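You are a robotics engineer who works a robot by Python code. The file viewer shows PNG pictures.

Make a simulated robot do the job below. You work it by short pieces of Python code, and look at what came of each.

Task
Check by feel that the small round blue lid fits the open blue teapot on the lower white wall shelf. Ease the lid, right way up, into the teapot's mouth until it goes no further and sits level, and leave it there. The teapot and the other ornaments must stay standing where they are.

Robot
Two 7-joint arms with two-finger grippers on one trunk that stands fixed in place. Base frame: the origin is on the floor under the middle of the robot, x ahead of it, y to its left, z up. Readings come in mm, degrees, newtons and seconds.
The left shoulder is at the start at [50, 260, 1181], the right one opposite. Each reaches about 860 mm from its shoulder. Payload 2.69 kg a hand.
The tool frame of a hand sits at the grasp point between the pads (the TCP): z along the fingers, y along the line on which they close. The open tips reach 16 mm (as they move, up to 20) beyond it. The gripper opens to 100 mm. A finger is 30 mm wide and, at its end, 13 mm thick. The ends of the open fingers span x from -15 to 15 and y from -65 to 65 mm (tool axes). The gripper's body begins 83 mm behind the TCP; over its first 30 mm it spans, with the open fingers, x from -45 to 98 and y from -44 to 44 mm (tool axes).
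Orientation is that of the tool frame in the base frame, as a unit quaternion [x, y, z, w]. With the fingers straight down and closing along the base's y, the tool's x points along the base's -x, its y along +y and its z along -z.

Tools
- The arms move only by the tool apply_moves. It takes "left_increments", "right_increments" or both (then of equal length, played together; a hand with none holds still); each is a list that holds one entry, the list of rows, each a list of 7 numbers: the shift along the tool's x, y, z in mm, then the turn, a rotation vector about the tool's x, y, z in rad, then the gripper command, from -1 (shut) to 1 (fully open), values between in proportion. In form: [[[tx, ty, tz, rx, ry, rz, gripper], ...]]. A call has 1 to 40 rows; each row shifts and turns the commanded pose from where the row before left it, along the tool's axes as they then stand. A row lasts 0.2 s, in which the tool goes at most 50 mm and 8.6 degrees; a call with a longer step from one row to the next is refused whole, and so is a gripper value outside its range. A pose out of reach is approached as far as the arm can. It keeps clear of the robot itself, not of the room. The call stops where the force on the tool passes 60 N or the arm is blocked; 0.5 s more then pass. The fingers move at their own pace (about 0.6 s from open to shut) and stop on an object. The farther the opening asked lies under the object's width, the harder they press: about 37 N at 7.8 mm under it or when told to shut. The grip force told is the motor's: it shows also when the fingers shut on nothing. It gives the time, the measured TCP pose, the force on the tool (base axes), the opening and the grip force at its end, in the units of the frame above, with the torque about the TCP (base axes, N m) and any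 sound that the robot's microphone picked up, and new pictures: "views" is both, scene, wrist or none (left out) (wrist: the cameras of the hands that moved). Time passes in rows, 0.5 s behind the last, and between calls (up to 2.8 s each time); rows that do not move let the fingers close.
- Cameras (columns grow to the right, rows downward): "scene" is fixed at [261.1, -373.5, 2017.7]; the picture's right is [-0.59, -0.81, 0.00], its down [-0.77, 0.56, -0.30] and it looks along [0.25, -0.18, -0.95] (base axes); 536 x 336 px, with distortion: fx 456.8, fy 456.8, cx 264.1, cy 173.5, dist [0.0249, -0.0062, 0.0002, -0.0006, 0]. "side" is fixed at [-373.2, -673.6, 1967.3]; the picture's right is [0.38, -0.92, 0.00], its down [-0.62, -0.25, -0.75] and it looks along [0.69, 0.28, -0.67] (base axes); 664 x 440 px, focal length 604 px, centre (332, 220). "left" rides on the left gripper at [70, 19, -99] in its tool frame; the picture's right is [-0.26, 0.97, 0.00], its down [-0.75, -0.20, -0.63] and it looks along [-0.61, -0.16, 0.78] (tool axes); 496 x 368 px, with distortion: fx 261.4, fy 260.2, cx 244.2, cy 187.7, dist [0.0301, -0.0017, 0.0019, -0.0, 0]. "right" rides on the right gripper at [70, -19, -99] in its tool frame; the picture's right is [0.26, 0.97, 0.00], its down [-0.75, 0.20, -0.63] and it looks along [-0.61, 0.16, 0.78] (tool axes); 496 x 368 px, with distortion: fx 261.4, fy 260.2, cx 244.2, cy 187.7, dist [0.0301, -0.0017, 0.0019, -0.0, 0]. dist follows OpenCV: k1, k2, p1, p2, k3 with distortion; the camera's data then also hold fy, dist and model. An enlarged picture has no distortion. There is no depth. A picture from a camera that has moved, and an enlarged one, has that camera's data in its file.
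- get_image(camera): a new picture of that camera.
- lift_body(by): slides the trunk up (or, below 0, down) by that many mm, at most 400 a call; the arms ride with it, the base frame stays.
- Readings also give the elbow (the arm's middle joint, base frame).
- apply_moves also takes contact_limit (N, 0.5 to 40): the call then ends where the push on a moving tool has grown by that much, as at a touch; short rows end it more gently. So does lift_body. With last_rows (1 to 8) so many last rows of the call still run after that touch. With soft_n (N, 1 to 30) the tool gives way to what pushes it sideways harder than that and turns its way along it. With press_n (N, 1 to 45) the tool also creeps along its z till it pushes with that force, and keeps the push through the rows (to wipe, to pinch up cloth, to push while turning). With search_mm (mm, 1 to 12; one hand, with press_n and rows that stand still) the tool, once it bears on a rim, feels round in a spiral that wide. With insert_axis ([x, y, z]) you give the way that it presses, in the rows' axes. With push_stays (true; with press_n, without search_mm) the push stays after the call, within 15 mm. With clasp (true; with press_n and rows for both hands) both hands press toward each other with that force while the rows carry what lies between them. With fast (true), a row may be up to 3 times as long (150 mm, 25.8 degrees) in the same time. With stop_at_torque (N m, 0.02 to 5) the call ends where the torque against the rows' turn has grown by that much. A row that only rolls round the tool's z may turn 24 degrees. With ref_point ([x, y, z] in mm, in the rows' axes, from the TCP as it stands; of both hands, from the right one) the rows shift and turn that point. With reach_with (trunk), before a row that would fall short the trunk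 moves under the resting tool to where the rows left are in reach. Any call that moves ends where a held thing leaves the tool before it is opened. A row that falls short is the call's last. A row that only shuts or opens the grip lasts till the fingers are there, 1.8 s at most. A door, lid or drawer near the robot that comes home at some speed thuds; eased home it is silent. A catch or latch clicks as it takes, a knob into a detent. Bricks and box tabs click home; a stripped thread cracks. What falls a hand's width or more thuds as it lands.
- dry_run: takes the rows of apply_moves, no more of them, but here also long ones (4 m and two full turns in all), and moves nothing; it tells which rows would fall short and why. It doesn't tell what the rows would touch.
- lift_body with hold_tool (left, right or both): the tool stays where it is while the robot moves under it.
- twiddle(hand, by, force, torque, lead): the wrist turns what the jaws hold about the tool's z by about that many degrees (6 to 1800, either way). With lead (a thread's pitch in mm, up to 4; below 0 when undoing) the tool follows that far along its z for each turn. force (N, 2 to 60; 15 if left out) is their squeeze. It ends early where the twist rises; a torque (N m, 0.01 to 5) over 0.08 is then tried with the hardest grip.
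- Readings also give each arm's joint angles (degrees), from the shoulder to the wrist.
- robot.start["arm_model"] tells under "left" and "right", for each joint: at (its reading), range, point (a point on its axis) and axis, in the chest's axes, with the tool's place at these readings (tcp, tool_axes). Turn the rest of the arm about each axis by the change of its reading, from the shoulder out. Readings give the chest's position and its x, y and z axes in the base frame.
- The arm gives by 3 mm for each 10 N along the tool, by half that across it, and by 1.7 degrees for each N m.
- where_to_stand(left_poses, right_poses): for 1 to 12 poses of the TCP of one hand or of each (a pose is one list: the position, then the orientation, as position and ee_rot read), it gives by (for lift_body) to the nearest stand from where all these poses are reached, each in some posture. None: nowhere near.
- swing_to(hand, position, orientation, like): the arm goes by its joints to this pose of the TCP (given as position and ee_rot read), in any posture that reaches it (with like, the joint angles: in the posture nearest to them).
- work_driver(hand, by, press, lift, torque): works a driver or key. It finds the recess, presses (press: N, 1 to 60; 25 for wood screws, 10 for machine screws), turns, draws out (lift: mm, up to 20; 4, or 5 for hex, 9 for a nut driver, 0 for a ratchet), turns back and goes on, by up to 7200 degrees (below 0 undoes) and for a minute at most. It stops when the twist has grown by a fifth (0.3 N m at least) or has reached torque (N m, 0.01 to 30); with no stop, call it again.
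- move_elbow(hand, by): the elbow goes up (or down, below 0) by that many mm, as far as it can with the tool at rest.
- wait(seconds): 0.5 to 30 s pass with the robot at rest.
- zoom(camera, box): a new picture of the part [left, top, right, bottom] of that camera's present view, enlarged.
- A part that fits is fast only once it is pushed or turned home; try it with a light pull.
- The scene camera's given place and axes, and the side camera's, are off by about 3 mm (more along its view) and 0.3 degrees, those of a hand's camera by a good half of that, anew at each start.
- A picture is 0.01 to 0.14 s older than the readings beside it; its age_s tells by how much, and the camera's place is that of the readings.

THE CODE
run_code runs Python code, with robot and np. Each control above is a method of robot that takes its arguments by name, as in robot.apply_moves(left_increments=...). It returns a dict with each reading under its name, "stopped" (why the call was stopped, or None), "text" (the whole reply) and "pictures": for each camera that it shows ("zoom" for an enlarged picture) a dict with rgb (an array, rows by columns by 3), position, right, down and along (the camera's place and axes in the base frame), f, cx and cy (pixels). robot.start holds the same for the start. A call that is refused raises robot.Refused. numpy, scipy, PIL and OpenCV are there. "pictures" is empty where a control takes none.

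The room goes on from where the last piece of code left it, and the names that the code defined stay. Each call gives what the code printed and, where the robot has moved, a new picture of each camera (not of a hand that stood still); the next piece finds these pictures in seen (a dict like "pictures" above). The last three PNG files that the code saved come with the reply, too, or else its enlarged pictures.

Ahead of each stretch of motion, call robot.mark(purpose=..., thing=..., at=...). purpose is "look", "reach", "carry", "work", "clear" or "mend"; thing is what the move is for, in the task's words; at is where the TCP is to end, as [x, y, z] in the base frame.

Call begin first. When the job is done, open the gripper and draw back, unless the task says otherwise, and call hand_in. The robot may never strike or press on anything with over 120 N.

Request:
begin()

```text
The code runs in /workdir/runs/start0.
time: 0.0
left_position: [307.7, -6.0, 1256.7]
left_ee_rot: [-0.001, 1.0, -0.001, 0.0]
left_ft_force: [-0.2, 0.0, 0.7]
left_ft_torque: [0.01, -0.01, -0.02]
left_finger_gap: 100.1
left_grasp_force: 0.0
left_joint angles: [120.2, 9.3, -70.7, 96.0, -56.0, 107.9, -82.5]
left_elbow: [333.4, 294.5, 1350.0]
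right_position: [279.8, -347.1, 1210.2]
right_ee_rot: [0.0, 1.0, 0.0, -0.001]
right_ft_force: [0.2, -0.1, -0.9]
right_ft_torque: [0.01, 0.0, 0.0]
right_finger_gap: 100.1
right_grasp_force: 0.0
right_joint angles: [10.4, 118.8, 24.8, 124.3, -45.8, 99.6, -138.0]
right_elbow: [38.1, -546.7, 1349.5]
trunk travel left (down, up): [-239.0, 84.0]
chest position: [-0.0, -0.9, 1181.0]
chest axes: [[1.0, 0.0, 0.0], [0.0, 1.0, 0.0], [0.0, 0.0, 1.0]]
at 0 s; pictures: scene, right, left, side
```

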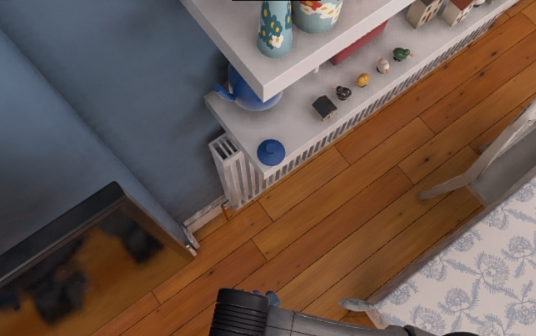

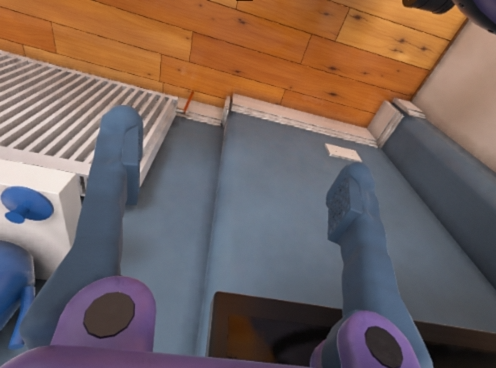

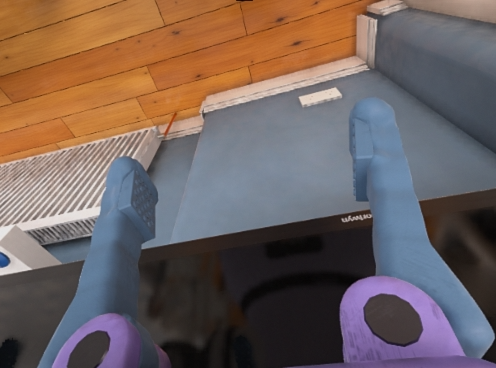

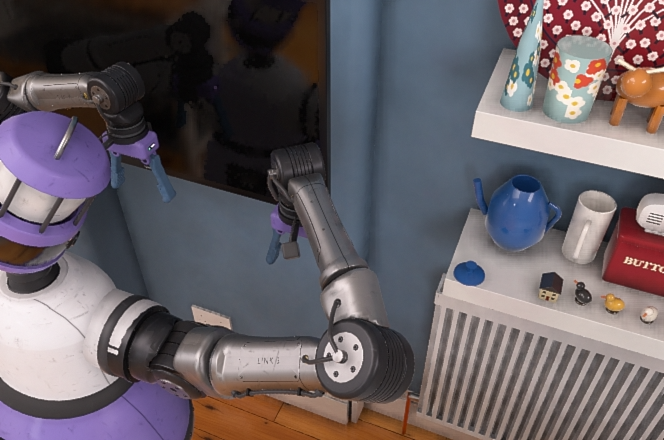

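```python
from PIL import Image
import json
print(robot.start.keys())
print(robot.start['arm_model'])
Z={}
def zoom(name,cam,box):
    r=robot.zoom(camera=cam,box=box)
    p=r['pictures']['zoom']
    Z[name]=p
    Image.fromarray(p['rgb']).save(name+'.png')
    print(name,{k:(v if k!='rgb' else v.shape) for k,v in p.items()})
    return p
zoom('side_a','side',[430,150,590,300])
zoom('scene_a','scene',[190,50,330,190])
zoom('right_a','right',[0,150,130,330])
```

```text
dict_keys(['stopped', 'text', 'time', 'left_position', 'left_ee_rot', 'left_ft_force', 'left_ft_torque', 'left_finger_gap', 'left_grasp_force', 'left_joint angles', 'left_elbow', 'right_position', 'right_ee_rot', 'right_ft_force', 'right_ft_torque', 'right_finger_gap', 'right_grasp_force', 'right_joint angles', 'right_elbow', 'trunk travel left (down, up)', 'chest position', 'chest axes', 'pictures', 'arm_model'])
{'left': {'at': [120.2, 9.28, -70.71, 95.97, -56.04, 107.93, -82.51], 'range': [[-66.0, 170.0], [-23.0, 147.0], [-147.0, 147.0], [2.0, 144.0], [-164.0, 164.0], [-115.0, 115.0], [-172.0, 172.0]], 'point': [[50.0, 191.4, 0.0], [50.0, 260.0, 0.0], [134.4, 276.0, 49.1], [330.8, 294.6, 171.0], [335.1, 199.3, 213.3], [308.3, -6.0, 280.4], [308.3, -6.0, 225.4]], 'axis': [[0.0, -1.0, 0.0], [-0.503, 0.0, 0.8643], [-0.853, -0.1612, -0.4964], [0.5208, -0.3261, -0.789], [0.1232, 0.9432, -0.3085], [0.9916, -0.1295, -0.0001], [0.0002, 0.0008, 1.0]], 'slides': [False, False, False, False, False, False, False], 'tcp': [308.2, -6.1, 75.4], 'tool_axes': [[-1.0, -0.0009, 0.0002], [-0.0009, 1.0, -0.0008], [-0.0002, -0.0008, -1.0]]}, 'right': {'at': [10.37, 118.84, 24.77, 124.29, -45.81, 99.56, -137.95], 'range': [[-66.0, 170.0], [-23.0, 147.0], [-147.0, 147.0], [2.0, 144.0], [-164.0, 164.0], [-115.0, 115.0], [-172.0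, 172.0]], 'point': [[50.0, -191.4, 0.0], [50.0, -260.0, 0.0], [41.4, -346.7, 47.0], [37.9, -545.0, 167.0], [120.8, -489.6, 197.8], [280.1, -345.9, 233.9], [280.1, -345.9, 178.9]], 'axis': [[0.0, -1.0, 0.0], [-0.9837, 0.0, -0.18], [-0.0868, -0.876, 0.4744], [-0.5553, 0.4379, 0.707], [0.7323, 0.6604, 0.166], [-0.6697, 0.7426, 0.0], [-0.0001, 0.0, -1.0]], 'slides': [False, False, False, False, False, False, False], 'tcp': [280.1, -345.9, 28.9], 'tool_axes': [[-1.0, 0.0, 0.0001], [0.0, 1.0, 0.0], [-0.0001, 0.0, -1.0]]}}
side_a {'position': array([-373.2, -673.6, 1967.3]), 'right': array([ 0.3823, -0.924 ,  0.    ]), 'down': array([-0.616 , -0.2549, -0.7454]), 'along': array([ 0.6888,  0.285 , -0.6666]), 'f': 1773.0, 'cx': -190.1, 'cy': 205.3, 'age_s': 0.055, 'rgb': (440, 664, 3)}
scene_a {'position': array([ 261.1, -373.5, 2017.7]), 'right': array([-0.589 , -0.8081,  0.    ]), 'down': array([-0.7698,  0.561 , -0.3044]), 'along': array([ 0.246 , -0.1793, -0.9525]), 'f': 1084.6, 'cx': 277.6, 'cy': 292.6, 'age_s': 0.095, 'rgb': (332, 536, 3)}
right_a {'position': array([ 211.2, -364.6, 1309. ]), 'right': array([-0.2574,  0.9663,  0.0017]), 'down': array([0.7508, 0.1989, 0.6298]), 'along': array([ 0.6082,  0.1633, -0.7768]), 'f': 540.8, 'cx': 518.9, 'cy': 78.1, 'age_s': 0.042, 'rgb': (369, 496, 3)}
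at 0 s; pictures: side_a.png, scene_a.png, right_a.png
```

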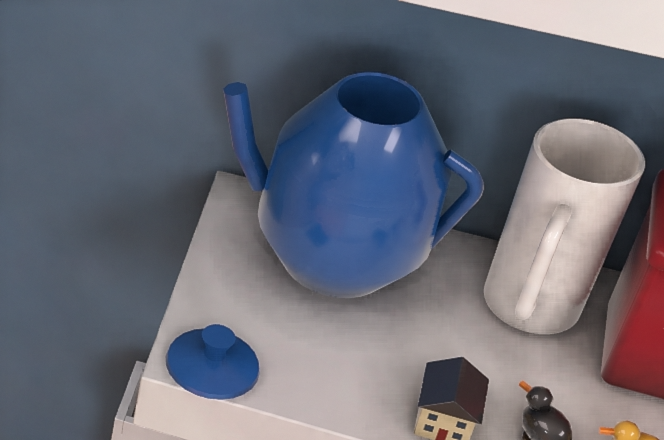

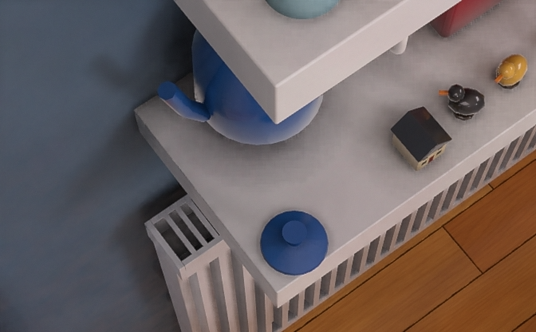

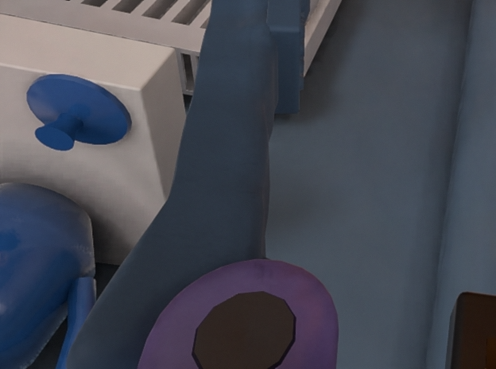

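```python
zoom('side_lid','side',[440,252,500,292])
zoom('scene_lid','scene',[241,133,301,171])
zoom('right_lid','right',[0,178,68,230])
```

```text
side_lid {'position': array([-373.2, -673.6, 1967.3]), 'right': array([ 0.3823, -0.924 ,  0.    ]), 'down': array([-0.616 , -0.2549, -0.7454]), 'along': array([ 0.6888,  0.285 , -0.6666]), 'f': 6648.9, 'cx': -1186.0, 'cy': -352.0, 'age_s': 0.055, 'rgb': (440, 664, 3)}
scene_lid {'position': array([ 261.1, -373.5, 2017.7]), 'right': array([-0.589 , -0.8081,  0.    ]), 'down': array([-0.7698,  0.561 , -0.3044]), 'along': array([ 0.246 , -0.1793, -0.9525]), 'f': 3989.7, 'cx': 207.6, 'cy': 353.5, 'age_s': 0.095, 'rgb': (332, 536, 3)}
right_lid {'position': array([ 211.2, -364.6, 1309. ]), 'right': array([-0.2574,  0.9663,  0.0017]), 'down': array([0.7508, 0.1989, 0.6298]), 'along': array([ 0.6082,  0.1633, -0.7768]), 'f': 1870.4, 'cx': 1722.9, 'cy': 70.6, 'age_s': 0.042, 'rgb': (369, 496, 3)}
at 0 s; pictures: side_lid.png, scene_lid.png, right_lid.png
```

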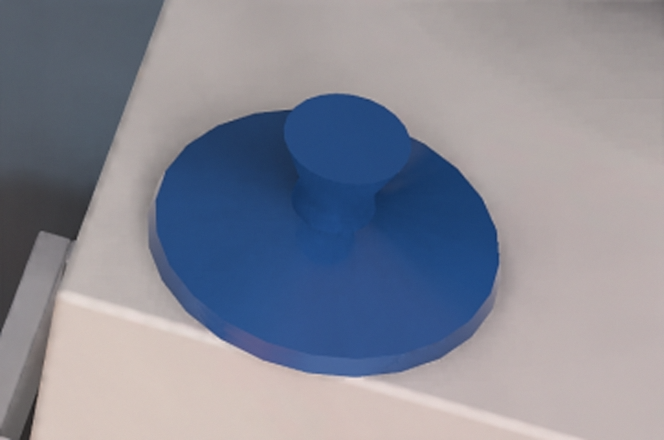

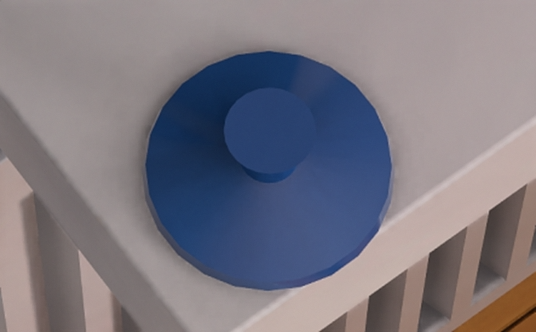

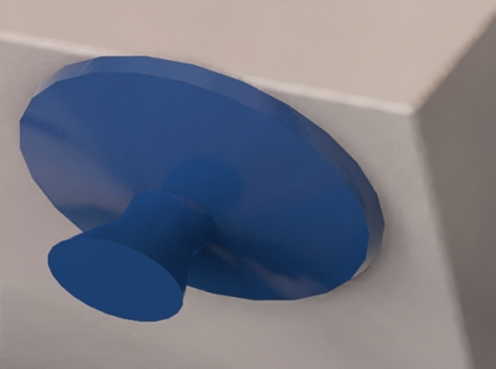

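```python
zoom('side_pot','side',[465,165,585,255])
zoom('side_sh','side',[420,20,664,320])
zoom('scene_pot','scene',[196,58,306,128])
```

```text
side_pot {'position': array([-373.2, -673.6, 1967.3]), 'right': array([ 0.3823, -0.924 ,  0.    ]), 'down': array([-0.616 , -0.2549, -0.7454]), 'along': array([ 0.6888,  0.285 , -0.6666]), 'f': 2955.1, 'cx': -611.6, 'cy': 268.9, 'age_s': 0.055, 'rgb': (440, 664, 3)}
side_sh {'position': array([-373.2, -673.6, 1967.3]), 'right': array([ 0.3823, -0.924 ,  0.    ]), 'down': array([-0.616 , -0.2549, -0.7454]), 'along': array([ 0.6888,  0.285 , -0.6666]), 'f': 886.5, 'cx': 177.1, 'cy': 293.3, 'age_s': 0.055, 'rgb': (440, 664, 3)}
scene_pot {'position': array([ 261.1, -373.5, 2017.7]), 'right': array([-0.589 , -0.8081,  0.    ]), 'down': array([-0.7698,  0.561 , -0.3044]), 'along': array([ 0.246 , -0.1793, -0.9525]), 'f': 2170.6, 'cx': 330.0, 'cy': 547.8, 'age_s': 0.095, 'rgb': (332, 536, 3)}
at 0 s; pictures: side_pot.png, side_sh.png, scene_pot.png
```

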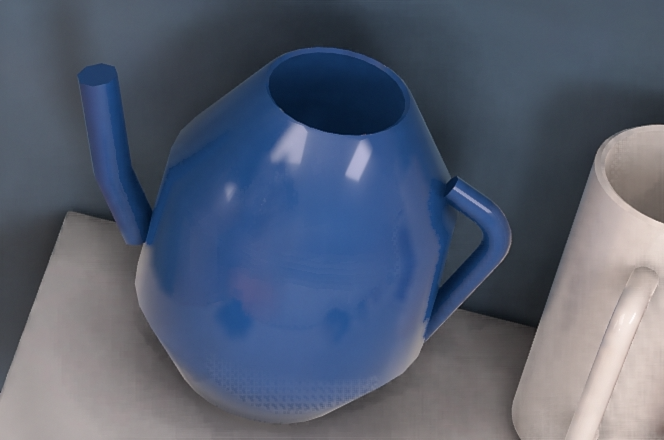

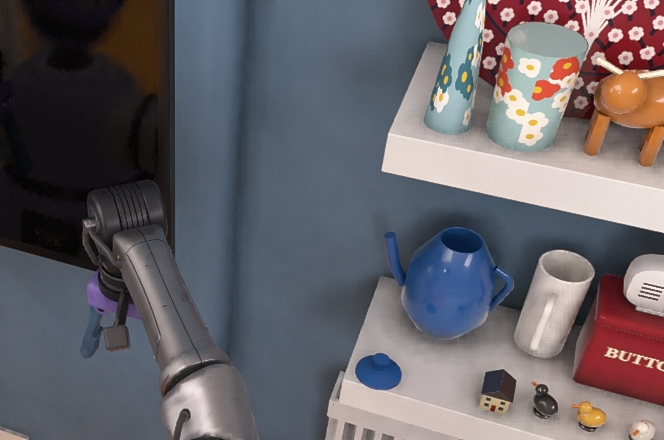

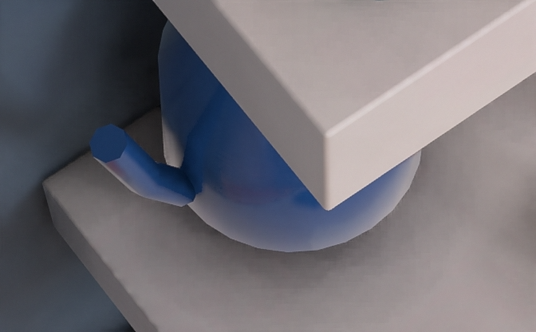

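```python
from scipy.spatial.transform import Rotation as R
from scipy.optimize import least_squares
import cv2
np.set_printoptions(precision=2,suppress=True)
def ray(p,u,v):
    d=np.array(p['along'])+np.array(p['right'])*(u-p['cx'])/p['f']+np.array(p['down'])*(v-p['cy'])/p['f']
    return np.array(p['position'],float),d/np.linalg.norm(d)
def proj(p,X):
    X=np.atleast_2d(X)-np.array(p['position'])
    z=X@np.array(p['along'])
    return np.c_[p['cx']+p['f']*(X@np.array(p['right']))/z,p['cy']+p['f']*(X@np.array(p['down']))/z]
def tri(*obs):
    A=np.zeros((3,3));b=np.zeros(3);rs=[]
    for n,u,v in obs:
        o,d=ray(Z[n],u,v);M=np.eye(3)-np.outer(d,d);A+=M;b+=M@o;rs.append((o,M))
    X=np.linalg.solve(A,b)
    return X,np.array([np.linalg.norm(M@(X-o)) for o,M in rs])
def onz(n,u,v,z):
    o,d=ray(Z[n],u,v);return o+d*(z-o[2])/d[2]
print('knob',tri(('side_lid',347,138),('scene_lid',269,130),('right_lid',116,280)))
print('knob',tri(('side_lid',347,138),('scene_lid',269,130)))
print('disc',tri(('side_lid',327,233),('scene_lid',268,166),('right_lid',195,186)))
print('corner',tri(('side_lid',60,294),('scene_a',278,297),('right_lid',413,111)))
print('back corner',tri(('side_pot',68,212),('scene_pot',43,183)))
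print('spout',tri(('side_pot',97,74),('scene_pot',108,143)))
print('upper top corner',tri(('side_sh',388,134),('scene_pot',327,136)))
print('upper bot corner',tri(('side_sh',383,171),('scene_pot',329,209)))
```

```text
knob (array([ 553.05, -605.27, 1047.8 ]), array([4.29, 1.54, 2.98]))
knob (array([ 550.09, -604.83, 1055.36]), array([1.85, 1.85]))
disc (array([ 552.4 , -605.48, 1021.76]), array([4.53, 1.31, 3.4 ]))
corner (array([ 517.52, -559.76, 1021.03]), array([5.34, 2.87, 3.02]))
back corner (array([ 760.77, -559.53, 1027.38]), array([3.06, 3.06]))
spout (array([ 690.29, -567.35, 1165.9 ]), array([2.61, 2.61]))
upper top corner (array([ 518.77, -561.07, 1432.75]), array([1.55, 1.55]))
upper bot corner (array([ 519.33, -562.52, 1382.64]), array([2.09, 2.09]))
at 0 s; pictures: none, as the robot has not moved
```

```python
zoom('side_hand','side',[230,130,380,280])
zoom('side_lhand','side',[70,55,220,210])
zoom('right_fing','right',[290,150,420,260])
```

```text
side_hand {'position': array([-373.2, -673.6, 1967.3]), 'right': array([ 0.38, -0.92,  0.  ]), 'down': array([-0.62, -0.25, -0.75]), 'along': array([ 0.69,  0.28, -0.67]), 'f': 1773.0, 'cx': 411.2, 'cy': 264.0, 'age_s': 0.055, 'rgb': (440, 664, 3)}
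side_lhand {'position': array([-373.2, -673.6, 1967.3]), 'right': array([ 0.38, -0.92,  0.  ]), 'down': array([-0.62, -0.25, -0.75]), 'along': array([ 0.69,  0.28, -0.67]), 'f': 1715.8, 'cx': 862.8, 'cy': 468.4, 'age_s': 0.055, 'rgb': (440, 664, 3)}
right_fing {'position': array([ 211.2, -364.6, 1309. ]), 'right': array([-0.26,  0.97,  0.  ]), 'down': array([0.75, 0.2 , 0.63]), 'along': array([ 0.61,  0.16, -0.78]), 'f': 875.2, 'cx': -118.9, 'cy': 126.7, 'age_s': 0.042, 'rgb': (369, 496, 3)}
at 0 s; pictures: side_hand.png, side_lhand.png, right_fing.png
```

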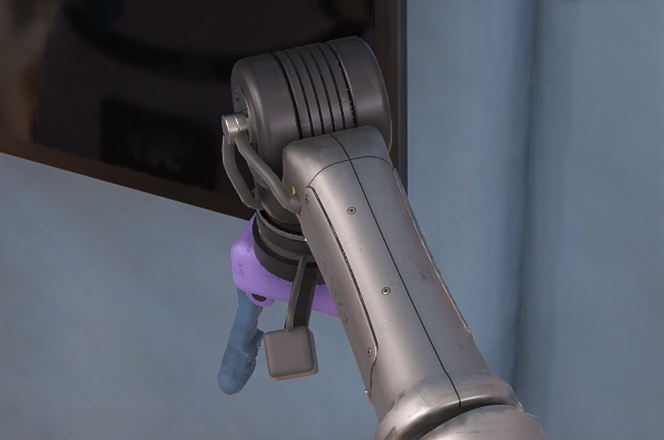

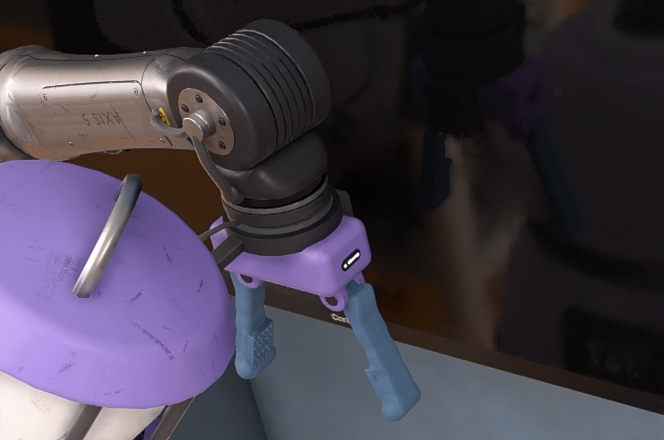

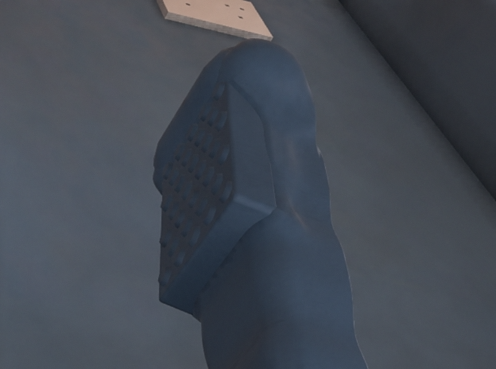

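```python
np.set_printoptions(precision=3,suppress=True)
zoom('side_mouth','side',[496,165,556,205])
zoom('right_pot','right',[0,230,110,368])
zoom('left_lid','left',[0,210,100,300])
```

```text
side_mouth {'position': array([-373.2, -673.6, 1967.3]), 'right': array([ 0.382, -0.924,  0.   ]), 'down': array([-0.616, -0.255, -0.745]), 'along': array([ 0.689,  0.285, -0.667]), 'f': 6648.9, 'cx': -1802.0, 'cy': 605.0, 'age_s': 0.055, 'rgb': (440, 664, 3)}
right_pot {'position': array([ 211.2, -364.6, 1309. ]), 'right': array([-0.257,  0.966,  0.002]), 'down': array([0.751, 0.199, 0.63 ]), 'along': array([ 0.608,  0.163, -0.777]), 'f': 710.3, 'cx': 681.6, 'cy': -111.5, 'age_s': 0.042, 'rgb': (369, 496, 3)}
left_lid {'position': array([ 238.7,   10.8, 1355.2]), 'right': array([0.257, 0.967, 0.   ]), 'down': array([ 0.751, -0.2  ,  0.629]), 'along': array([ 0.608, -0.162, -0.777]), 'f': 1078.2, 'cx': 1032.4, 'cy': -88.7, 'age_s': 0.038, 'rgb': (369, 496, 3)}
at 0 s; pictures: side_mouth.png, right_pot.png, left_lid.png
```

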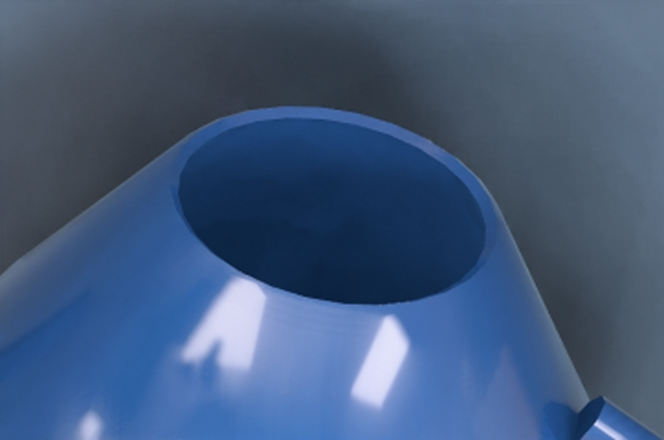

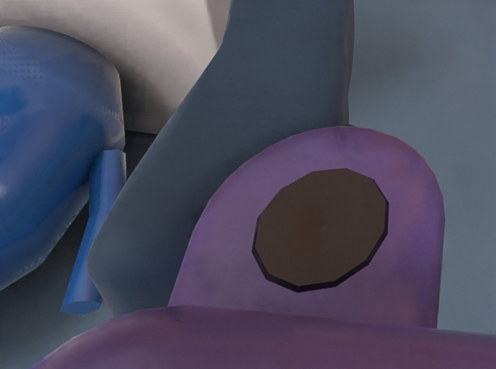

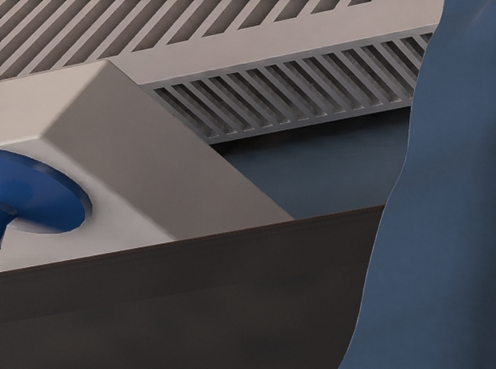

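```python
for k,p in robot.start['pictures'].items(): Z[k+'_0']=p
pts={
 'knob':[('side_lid',347,138),('scene_lid',269,130),('right_lid',116,280)],
 'corner':[('side_lid',60,294),('scene_a',278,297),('right_lid',413,111),('left_lid',42,137)],
 'cornerb':[('side_a',134,421),('left_lid',107,59)],
 'back':[('side_pot',68,212),('scene_pot',43,183)],
 'spout':[('side_pot',97,74),('scene_pot',108,143),('right_pot',80,307)],
 'ut':[('side_sh',388,134),('scene_pot',327,136)],
 'ub':[('side_sh',383,171),('scene_pot',329,209)],
}
cams=['side','scene','right','left']
def corr(p,c):
    q=dict(p);Rm=R.from_rotvec(c[3:]).as_matrix()
    q['position']=np.array(p['position'])+c[:3]
    for k in('right','down','along'):q[k]=Rm@np.array(p[k])
    return q
names=list(pts)
x0=np.r_[np.zeros(24),np.concatenate([tri(*pts[n])[0] for n in names])]
def res(x):
    C={c:x[6*i:6*i+6] for i,c in enumerate(cams)};P={n:x[24+3*i:27+3*i] for i,n in enumerate(names)}
    r=[]
    for c in cams:
        s=1 if c in('side','scene') else .6
        r+=list(C[c][:3]/(3*s))+list(C[c][3:]/np.radians(.3*s))
    for n in names:
        for im,u,v in pts[n]:
            q=corr(Z[im],C[im.split('_')[0]]);d=np.linalg.norm(P[n]-q['position'])
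            r+=list((proj(q,P[n])[0]-[u,v])*d/q['f']/.7)
    r+=[(P['corner'][2]-P['back'][2])/.7]+list((P['corner'][:2]-P['cornerb'][:2])/.7)+list((P['ut'][:2]-P['ub'][:2])/.7)
    return np.array(r)
s=least_squares(res,x0);x=s.x
C={c:x[6*i:6*i+6] for i,c in enumerate(cams)};P={n:x[24+3*i:27+3*i] for i,n in enumerate(names)}
print(s.cost);print({c:np.r_[C[c][:3],np.degrees(C[c][3:])] for c in C});print(P)
def cz(n): return corr(Z[n],C[n.split('_')[0]])
def onzc(n,u,v,z):
    o,d=ray(cz(n),u,v);return o+d*(z-o[2])/d[2]
def circ(n,uv,z):
    Q=np.array([onzc(n,u,v,z)[:2] for u,v in uv])
    s=least_squares(lambda a:np.linalg.norm(Q-a[:2],axis=1)-a[2],np.r_[Q.mean(0),20])
    return s.x,np.abs(s.fun).max()
zk=P['knob'][2]
print('knob top',circ('side_lid',[(284,131),(338,93),(410,146),(357,184),(300,163),(395,113)],zk))
for dz in (12,14,16,18,20): print('base',dz,circ('side_lid',[(293,203),(305,221),(338,233),(366,224),(375,208)],zk-dz))
for dz in (22,24,26,28): print('disc top',dz,circ('side_lid',[(156,207),(165,172),(218,125),(258,112),(452,166),(497,236),(489,300),(430,348),(340,358),(247,331),(179,277)],zk-dz))
mouth=[(178,190),(200,146),(285,117),(380,132),(460,180),(485,232),(455,284),(370,304),(280,289),(205,243)]
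for z in (1150,1160,1170,1180): print('mouth',z,circ('side_mouth',mouth,z))
print('tv top',[onz('scene_0',115,181,z) for z in (1600,1650,1700)],'tv bot',[onz('scene_0',195,256,z) for z in (1100,1150,1200)])
print([onz('side_0',328,100,z) for z in (1250,1300,1350)])
```

```text
14.534941518792268
{'side': array([-1.974, -0.283, -0.229,  0.216,  0.236, -0.126]), 'scene': array([ 1.574, -0.787, -2.282,  0.07 , -0.098, -0.263]), 'right': array([-1.034,  0.26 ,  0.929, -0.117, -0.009,  0.122]), 'left': array([ 1.178,  0.126, -0.025,  0.016, -0.141,  0.124])}
{'knob': array([ 553.018, -605.493, 1045.3  ]), 'corner': array([ 518.878, -559.991, 1017.09 ]), 'cornerb': array([ 518.442, -560.23 ,  968.075]), 'back': array([ 765.613, -560.386, 1016.792]), 'spout': array([ 695.303, -568.735, 1155.17 ]), 'ut': array([ 521.751, -562.382, 1425.992]), 'ub': array([ 521.847, -563.046, 1376.004])}
knob top (array([ 552.157, -604.838,   12.019]), np.float64(0.20925950614329913))
base 12 (array([ 546.15 , -605.306,    7.779]), np.float64(0.13299108601546994))
base 14 (array([ 548.124, -605.16 ,    7.796]), np.float64(0.13327593330741117))
base 16 (array([ 550.097, -605.013,    7.813]), np.float64(0.13356078059686993))
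base 18 (array([ 552.07 , -604.866,    7.829]), np.float64(0.1338456278838569))
base 20 (array([ 554.044, -604.719,    7.846]), np.float64(0.13413047517318244))
disc top 22 (array([ 548.127, -605.15 ,   32.829]), np.float64(0.6260381007688665))
disc top 24 (array([ 550.084, -605.004,   32.899]), np.float64(0.6273647742807995))
disc top 26 (array([ 552.04 , -604.859,   32.968]), np.float64(0.6286914478585288))
disc top 28 (array([ 553.997, -604.713,   33.038]), np.float64(0.6300181212904121))
mouth 1150 (array([ 728.958, -668.393,   29.292]), np.float64(0.3992200160694246))
mouth 1160 (array([ 715.445, -668.461,   28.934]), np.float64(0.3943340264685524))
mouth 1170 (array([ 701.932, -668.528,   28.575]), np.float64(0.3894480369698172))
mouth 1180 (array([ 688.418, -668.595,   28.217]), np.float64(0.3845620473859732))
tv top [array([ 446.769, -332.635, 1600.   ]), array([ 424.544, -337.527, 1650.   ]), array([ 402.319, -342.418, 1700.   ])] tv bot [array([ 439.697, -333.184, 1100.   ]), array([ 429.966, -335.381, 1150.   ]), array([ 420.236, -337.577, 1200.   ])]
[array([ 745.164, -200.95 , 1250.   ]), array([ 667.207, -233.897, 1300.   ]), array([ 589.251, -266.843, 1350.   ])]
at 0 s; pictures: none, as the robot has not moved
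```

```python
def ori(t,yaw):
    t=np.radians(t)
    M=np.array([[-np.cos(t),0,-np.sin(t)],[0,1,0],[np.sin(t),0,-np.cos(t)]]).T
    return R.from_euler('z',yaw,degrees=True)*R.from_matrix(M)
def g_of(gap): return gap/50-1
def mj(s): return 3*s**2-2*s**3
def rows_from(poses,gs):
    rows=[]
    for (p0,r0),(p1,r1),g in zip(poses[:-1],poses[1:],gs):
        rows.append([float(v) for v in np.r_[r0.inv().apply(p1-p0),(r0.inv()*r1).as_rotvec(),g]])
    return rows
def bez(cp,s):
    cp=[np.array(c,float) for c in cp]
    while len(cp)>1: cp=[a+(b-a)*s for a,b in zip(cp[:-1],cp[1:])]
    return cp[0]
def path(cp,r0,r1,n,g0,g1):
    rv=(r0.inv()*r1).as_rotvec();ss=[mj(i/n) for i in range(n+1)]
    poses=[(bez(cp,s),r0*R.from_rotvec(rv*s)) for s in ss]
    return rows_from(poses,[g0+(g1-g0)*s for s in ss[1:]])
def pose(r): return np.array(r['right_position'],float),R.from_quat(r['right_ee_rot'])
p0,r0=pose(robot.start)
for yaw in (0,-15,-25):
    Rg=ori(70,yaw);zt=Rg.apply([0,0,1])
    pg=np.array([553,-605.3,1049]);pre=pg-60*zt
    rows=path([p0,pre],r0,Rg,16,1,.2)+path([pre,pg],Rg,Rg,4,.2,.2)+path([pg,[553,-605,1240],[570,-612,1232],[700,-668,1228]],Rg,Rg,16,.2,.2)
    print(yaw,robot.dry_run(right_increments=[rows])['text'])
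print('radiator',tri(('scene_a',183,268),('side_a',116,420)))
print('wall corner',onz('right_0',232,96,0),onz('scene_0',226,210,0),onz('scene_0',197,247,0))
```

```text
0 right hand would fall short: row 13, 15, 28, 31, 32, 33, 35 (row 13: joint 1, 7 at its end (1 is at the shoulder); short by 6.0 mm and 1.0 degrees; another posture of the arm reaches the last pose; with reach_with the robot looks for a place from which the rows are in reach)
-15 every row is in reach
-25 every row is in reach
radiator (array([ 661.953, -528.85 ,  814.927]), array([0.822, 0.822]))
wall corner [ 679.313 -301.071    0.   ] [ 743.652 -512.045    0.   ] [ 681.485 -313.725    0.   ]
at 0 s; pictures: scene, side
```

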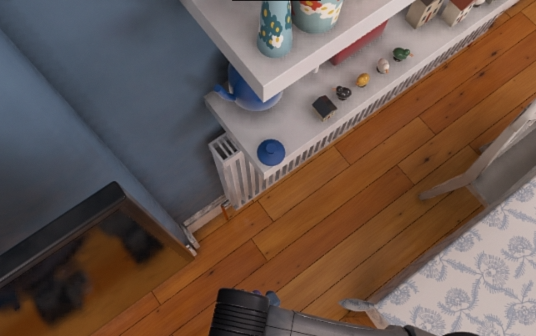

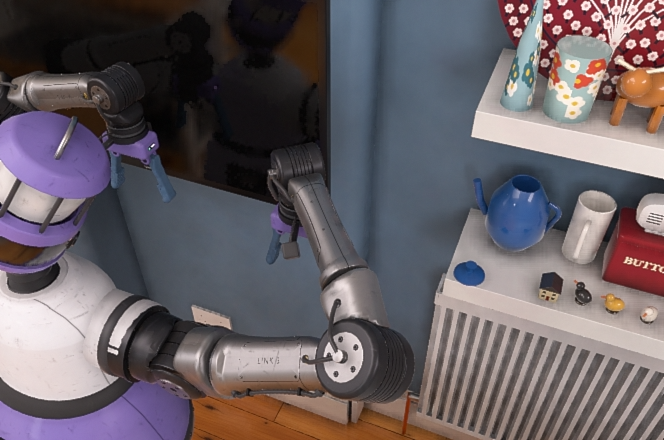

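```python
Rg=ori(70,-25);zt=Rg.apply([0,0,1])
pg=np.array([553,-605.3,1049]);pre=pg-55*zt
robot.mark(purpose='reach',thing='small round blue lid',at=[float(v) for v in pg])
rows=path([p0,pre-60*zt,pre],r0,Rg,18,1,.2)
print(np.abs(np.array(rows)).max(0))
r=robot.apply_moves(right_increments=[rows]);print(r['text']);print(pre,Rg.as_quat())
```

```text
[18.684 21.784 23.12   0.022  0.1    0.032  0.993]
time: 4.0
left_position: [307.8, -6.1, 1256.7]
left_ee_rot: [-0.001, 1.0, -0.001, 0.0]
left_ft_force: [0.0, -0.3, 0.4]
left_ft_torque: [0.01, 0.0, 0.02]
left_finger_gap: 100.1
left_grasp_force: 0.0
left_joint angles: [120.2, 9.3, -70.7, 95.9, -56.0, 108.0, -82.5]
left_elbow: [328.8, 294.6, 1352.3]
right_position: [505.6, -582.7, 1068.9]
right_ee_rot: [0.177, 0.799, -0.125, 0.561]
right_ft_force: [0.0, 0.1, 0.0]
right_ft_torque: [-0.01, 0.02, 0.03]
right_finger_gap: 60.7
right_grasp_force: 0.0
right_joint angles: [-5.1, 52.7, 25.0, 117.2, -156.9, 59.8, -145.8]
right_elbow: [50.5, -525.7, 987.3]
right joints allow a turn about the tool's z of: [360.0, -60.0]
trunk travel left (down, up): [-239.0, 84.0]
chest position: [0.1, -0.9, 1180.6]
chest axes: [[1.0, 0.0, -0.0001], [0.0, 1.0, 0.0], [0.0001, 0.0, 1.0]]
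[ 506.159 -583.458 1067.811] [ 0.177  0.8   -0.124  0.56 ]
at 4 s; pictures: scene, right, side
```

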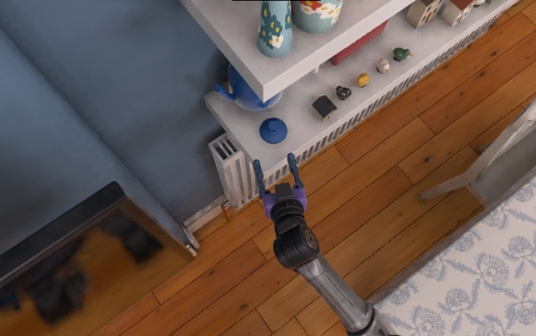

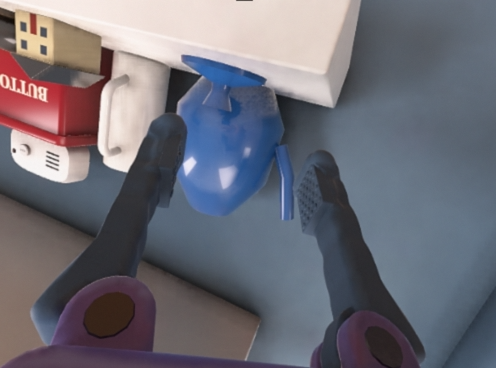

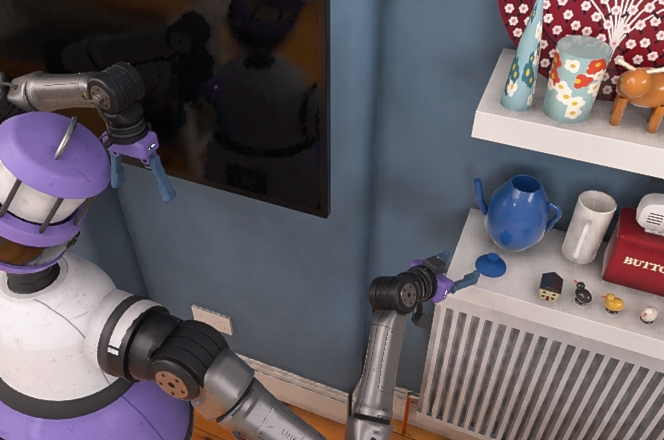

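```python
zoom('side_lid2','side',[460,245,520,285])
zoom('scene_lid2','scene',[243,111,303,149])
zoom('right_lid2','right',[170,42,280,124])
```

```text
side_lid2 {'position': array([-373.2, -673.6, 1967.3]), 'right': array([ 0.382, -0.924,  0.   ]), 'down': array([-0.616, -0.255, -0.745]), 'along': array([ 0.689,  0.285, -0.667]), 'f': 6648.9, 'cx': -1406.0, 'cy': -275.0, 'age_s': 0.074, 'rgb': (440, 664, 3)}
scene_lid2 {'position': array([ 261.1, -373.5, 2017.7]), 'right': array([-0.589, -0.808,  0.   ]), 'down': array([-0.77 ,  0.561, -0.304]), 'along': array([ 0.246, -0.179, -0.953]), 'f': 3989.7, 'cx': 190.2, 'cy': 545.9, 'age_s': 0.047, 'rgb': (332, 536, 3)}
right_lid2 {'position': array([ 392.6, -550.8, 1037.2]), 'right': array([ 0.332,  0.911, -0.243]), 'down': array([-0.219,  0.325,  0.92 ]), 'along': array([ 0.918, -0.252,  0.307]), 'f': 1181.2, 'cx': 334.2, 'cy': 657.3, 'age_s': 0.028, 'rgb': (369, 496, 3)}
at 4 s; pictures: side_lid2.png, scene_lid2.png, right_lid2.png
```

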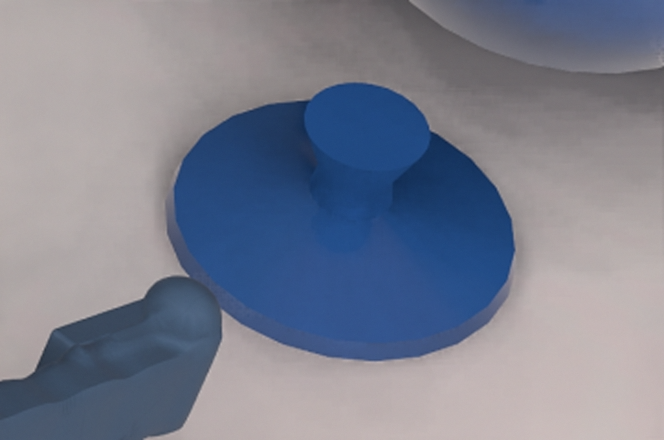

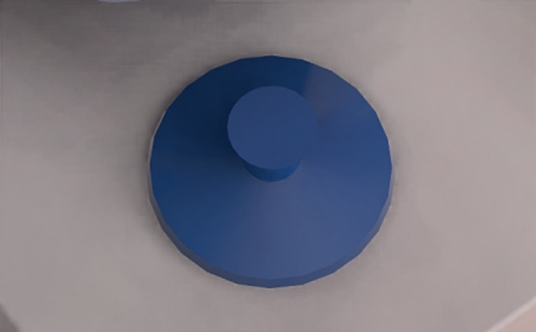

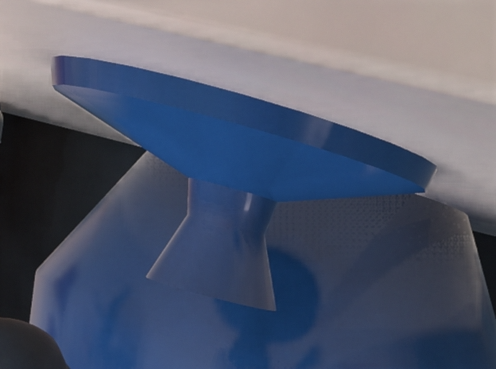

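```python
zoom('side_pot2','side',[465,165,585,255])
zoom('scene_b','scene',[200,70,340,220])
zoom('right_pot2','right',[130,70,345,230])
```

```text
side_pot2 {'position': array([-373.2, -673.6, 1967.3]), 'right': array([ 0.382, -0.924,  0.   ]), 'down': array([-0.616, -0.255, -0.745]), 'along': array([ 0.689,  0.285, -0.667]), 'f': 2955.1, 'cx': -611.6, 'cy': 268.9, 'age_s': 0.074, 'rgb': (440, 664, 3)}
scene_b {'position': array([ 261.1, -373.5, 2017.7]), 'right': array([-0.589, -0.808,  0.   ]), 'down': array([-0.77 ,  0.561, -0.304]), 'along': array([ 0.246, -0.179, -0.953]), 'f': 1011.2, 'cx': 254.7, 'cy': 228.8, 'age_s': 0.047, 'rgb': (332, 536, 3)}
right_pot2 {'position': array([ 392.6, -550.8, 1037.2]), 'right': array([ 0.332,  0.911, -0.243]), 'down': array([-0.219,  0.325,  0.92 ]), 'along': array([ 0.918, -0.252,  0.307]), 'f': 601.6, 'cx': 263.1, 'cy': 271.0, 'age_s': 0.028, 'rgb': (369, 496, 3)}
at 4 s; pictures: side_pot2.png, scene_b.png, right_pot2.png
```

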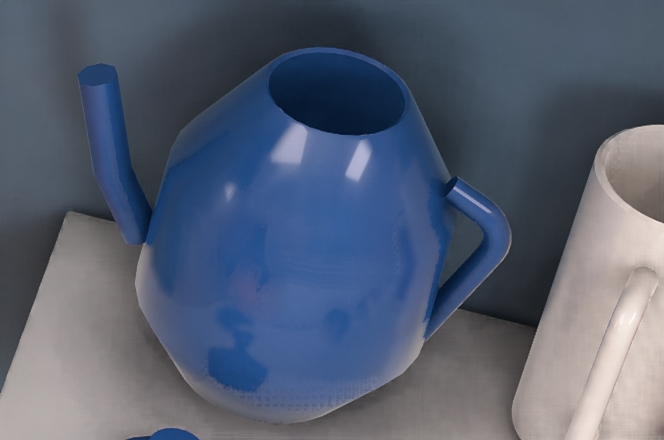

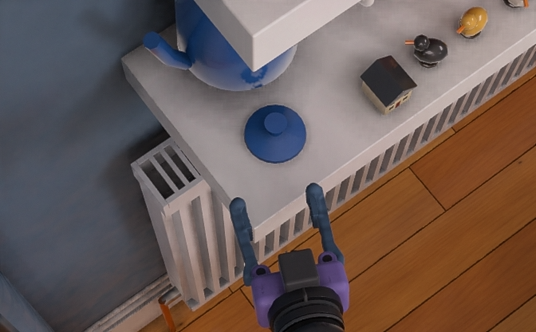

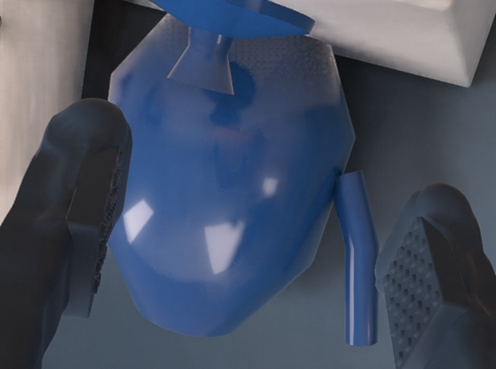

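```python
zoom('right_rim2','right',[175,175,255,235])
zoom('right_sh2','right',[230,0,400,128])
pts.update({
 'knob2':[('side_lid2',367.5,126),('scene_lid2',271.5,127.5),('right_lid2',211,294)],
})
pts['spout']=[('side_pot',97,74),('scene_pot',108,143),('right_pot',80,307),('right_pot2',361,344)]
print(tri(*pts['knob2']),tri(*pts['spout']))
print(onzc('side_lid2',367.5,126,zk),onzc('scene_lid2',271.5,127.5,zk))
zoom('right_up2','right',[200,280,320,368])
```

```text
right_rim2 {'position': array([ 392.6, -550.8, 1037.2]), 'right': array([ 0.332,  0.911, -0.243]), 'down': array([-0.219,  0.325,  0.92 ]), 'along': array([ 0.918, -0.252,  0.307]), 'f': 1600.7, 'cx': 426.4, 'cy': 78.2, 'age_s': 0.028, 'rgb': (369, 496, 3)}
right_sh2 {'position': array([ 392.6, -550.8, 1037.2]), 'right': array([ 0.332,  0.911, -0.243]), 'down': array([-0.219,  0.325,  0.92 ]), 'along': array([ 0.918, -0.252,  0.307]), 'f': 758.8, 'cx': 44.7, 'cy': 541.4, 'age_s': 0.028, 'rgb': (369, 496, 3)}
(array([ 594.252, -643.596, 1049.105]), array([3.456, 2.745, 2.346])) (array([ 694.993, -569.121, 1157.68 ]), array([5.1  , 2.807, 3.774, 2.339]))
[ 593.256 -642.67  1045.3  ] [ 594.854 -643.002 1045.3  ]
right_up2 {'position': array([ 392.6, -550.8, 1037.2]), 'right': array([ 0.332,  0.911, -0.243]), 'down': array([-0.219,  0.325,  0.92 ]), 'along': array([ 0.918, -0.252,  0.307]), 'f': 1087.9, 'cx': 182.6, 'cy': -377.4, 'age_s': 0.028, 'rgb': (369, 496, 3)}
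at 4 s; pictures: right_rim2.png, right_sh2.png, right_up2.png
```

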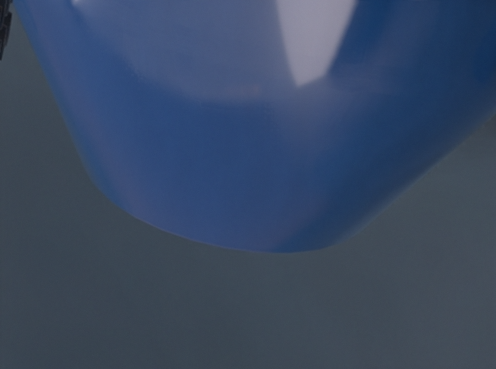

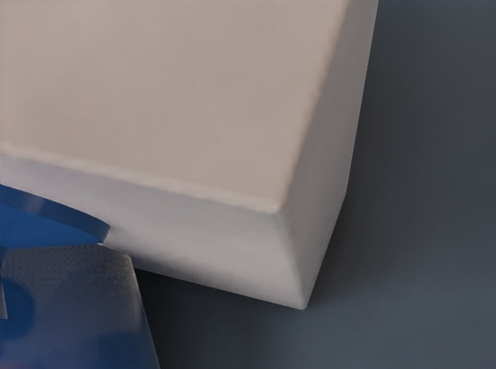

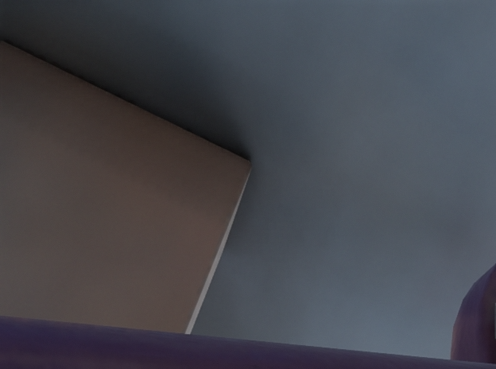

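```python
def corr2(p,c):
    B=np.array([p['right'],p['down'],p['along']]).T
    q=dict(p);q['position']=np.array(p['position'])+B@c[:3]
    B2=B@R.from_rotvec(c[3:]).as_matrix()
    q['right'],q['down'],q['along']=B2.T
    return q
pts['corner']=[('side_lid',60,294),('scene_a',278,297),('right_lid',413,111),('left_lid',42,137),('right_sh2',277,208)]
pts['back']=[('side_pot',68,212),('scene_pot',43,183),('right_sh2',304,308)]
th=np.linspace(0,2*np.pi,721)
def ring(c,r): return np.c_[c[0]+r*np.cos(th),c[1]+r*np.sin(th),np.full_like(th,c[2])]
def ringres(q,c,r,uv):
    # distance of rays to a horizontal circle, mm, signed
    U=proj(q,ring(c,r));d=np.linalg.norm(np.array(c)-q['position'])/q['f'];out=[]
    for w in np.array(uv,float):
        a=U[:-1];b=U[1:]-a;t=np.clip(((w-a)*b).sum(1)/(b*b).sum(1),0,1);e=w-a-b*t[:,None]
        i=np.argmin((e*e).sum(1));out.append(np.sign(b[i,0]*e[i,1]-b[i,1]*e[i,0])*np.linalg.norm(e[i])*d)
    return out
rim_obs=[('right_rim2',[(100,191),(135,218),(185,239),(240,251),(290,253),(328,246)]),
         ('side_mouth',[(190,137),(235,113),(300,106),(380,120),(440,147),(480,182)])]
def fit():
    names=list(pts);N=len(names)
    x0=np.r_[np.zeros(24),np.concatenate([tri(*pts[n])[0] for n in names]),700,-668,1170,28.5,31]
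    def res(x):
        C={c:x[6*i:6*i+6] for i,c in enumerate(cams)};P={n:x[24+3*i:27+3*i] for i,n in enumerate(names)};m=x[-5:]
        r=[]
        for c in cams:
            s=1 if c in('side','scene') else .6
            r+=list(C[c][:3]/(np.array([3,3,5])*s))+list(C[c][3:]/np.radians(.3*s))
        for n in names:
            for im,u,v in pts[n]:
                q=corr2(Z[im],C[im.split('_')[0]]);d=np.linalg.norm(P[n]-q['position'])
                r+=list((proj(q,P[n])[0]-[u,v])*d/q['f']/(.4 if n[:4] in('knob','spou') else 1))
        r+=[(P['corner'][2]-P['back'][2])/.7,(P['knob'][2]-P['knob2'][2])/.2]+list((P['corner'][:2]-P['cornerb'][:2])/.7)+list((P['ut'][:2]-P['ub'][:2])/.7)
        r+=list(np.array(ringres(corr2(Z['side_mouth'],C['side']),m[:3],m[3],mouth))/.4)
        for im,uv in rim_obs: r+=list(np.array(ringres(corr2(Z[im],C[im.split('_')[0]]),m[:3],m[4],uv))/.4)
        return np.array(r)
    s=least_squares(res,x0,x_scale='jac');x=s.x
    C={c:x[6*i:6*i+6] for i,c in enumerate(cams)};P={n:x[24+3*i:27+3*i] for i,n in enumerate(names)}
    print(s.cost,len(s.fun));print({c:np.r_[C[c][:3],np.degrees(C[c][3:])] for c in C});print(P);print('mouth',x[-5:])
    return C,P,x[-5:]
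C,P,M=fit()
def cz(n): return corr2(Z[n],C[n.split('_')[0]])
def overlay(n,rings,out=None):
    im=Z[n]['rgb'].copy()
    for c,rr in rings:
        U=proj(cz(n),ring(c,rr))
        for u in U[::8]: cv2.circle(im,(int(round(u[0])),int(round(u[1]))),1,(255,255,0),-1)
    Image.fromarray(im).save((out or n)+'_ov.png')
def lidrings(k): return [(k,12),(k-[0,0,18],7.8),(k-[0,0,26],33),(k-[0,0,30],33)]
overlay('right_lid2',lidrings(P['knob2']));overlay('side_lid2',lidrings(P['knob2']));overlay('right_rim2',[(M[:3],M[4])])
```

```text
16.199903143884313 100
{'side': array([-0.111,  0.327,  0.183, -0.305, -0.03 ,  0.091]), 'scene': array([ 0.584, -0.189,  4.535,  0.05 ,  0.065,  0.336]), 'right': array([ 1.239, -1.229, -3.959,  0.001, -0.055, -0.011]), 'left': array([ 0.181,  0.439,  1.089, -0.074,  0.06 , -0.032])}
{'knob': array([ 551.505, -607.418, 1045.029]), 'corner': array([ 518.534, -562.433, 1015.11 ]), 'cornerb': array([ 518.323, -562.666,  966.187]), 'back': array([ 764.506, -562.906, 1014.897]), 'spout': array([ 692.488, -570.152, 1156.061]), 'ut': array([ 519.702, -563.567, 1425.896]), 'ub': array([ 519.747, -564.05 , 1376.128]), 'knob2': array([ 592.568, -644.83 , 1045.037])}
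mouth [ 693.51  -670.163 1175.163   28.328   31.492]
at 4 s; pictures: right_lid2_ov.png, side_lid2_ov.png, right_rim2_ov.png
```

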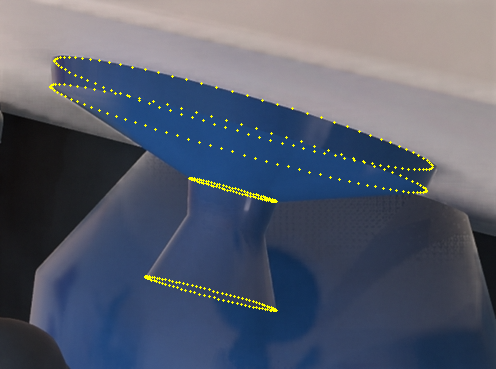

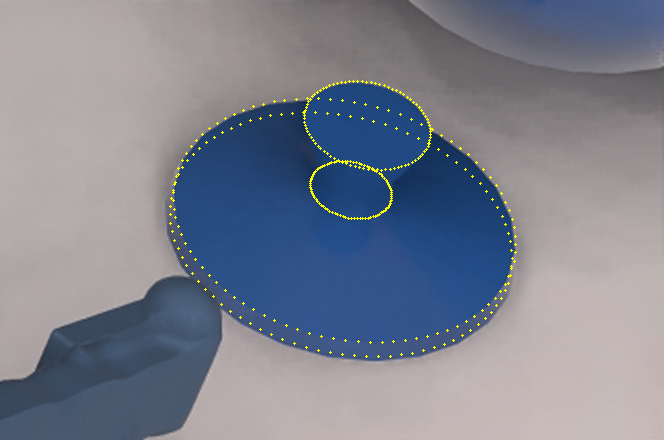

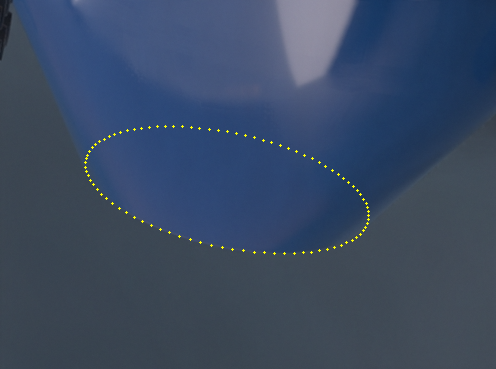

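```python
p1,r1=pose(r)
def tool_ray(n,u,v,pp,rr):
    o,d=ray(cz(n),u,v);return rr.inv().apply(o-pp),rr.inv().apply(d)
def sym(n,a,b,pp,rr):
    o1,d1=tool_ray(n,*a,pp,rr);o2,d2=tool_ray(n,*b,pp,rr);S=np.array([1,-1,1]);o2=o2*S;d2=d2*S
    t=np.linalg.lstsq(np.c_[d1,-d2],o2-o1,rcond=None)[0];return o1+d1*t[0],o2+d2*t[1]
for uv in [(420,216),(385,270),(443,304),(400,368)]:
    o,d=tool_ray('right_pot2',*uv,p1,r1);print(uv,o+d*(30.3-o[1])/d[1])
print(sym('right_pot2',(420,216),(119,148),p1,r1),sym('right_pot2',(443,304),(102,225),p1,r1))
for n in('scene_b','side_lid2'):
  for X in ([-15,37,19],[-15,-37,19],[15,-37,19]): print(n,X,proj(cz(n),p1+r1.apply(X)))
zoom('scene_f','scene',[235,145,315,197])
zoom('side_f','side',[420,245,500,298])
for n in('scene_f','side_f'):
    im=Z[n]['rgb'].copy()
    for sy in(1,-1):
        U=proj(cz(n),p1+r1.apply([[-15,30.3*sy,-15],[-15,30.3*sy,19],[15,30.3*sy,19],[15,30.3*sy,-15]]))
        cv2.polylines(im,[np.round(U).astype(np.int32)],True,(255,255,0),1)
    Image.fromarray(im).save(n+'.png')
```

```text
(420, 216) [14.024 30.3    3.581]
(385, 270) [-3.676 30.3    7.007]
(443, 304) [ 11.867  30.3   -21.258]
(400, 368) [ -6.883  30.3   -20.024]
(array([11.838, 32.116,  7.452]), array([11.475, 32.121,  7.245])) (array([ 12.81 ,  29.544, -22.485]), array([ 13.752,  29.581, -21.784]))
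scene_b [-15, 37, 19] [[236.813 195.616]]
scene_b [-15, -37, 19] [[310.341 181.62 ]]
scene_b [15, -37, 19] [[311.086 200.63 ]]
side_lid2 [-15, 37, 19] [[-111.244   61.135]]
side_lid2 [-15, -37, 19] [[205.36  271.578]]
side_lid2 [15, -37, 19] [[147.082 403.665]]
scene_f {'position': array([ 261.1, -373.5, 2017.7]), 'right': array([-0.589, -0.808,  0.   ]), 'down': array([-0.77 ,  0.561, -0.304]), 'along': array([ 0.246, -0.179, -0.953]), 'f': 2912.6, 'cx': 198.4, 'cy': 181.7, 'age_s': 0.047, 'rgb': (332, 536, 3)}
side_f {'position': array([-373.2, -673.6, 1967.3]), 'right': array([ 0.382, -0.924,  0.   ]), 'down': array([-0.616, -0.255, -0.745]), 'along': array([ 0.689,  0.285, -0.667]), 'f': 5016.9, 'cx': -730.4, 'cy': -207.5, 'age_s': 0.074, 'rgb': (440, 664, 3)}
at 4 s; pictures: scene_f.png, side_f.png
```

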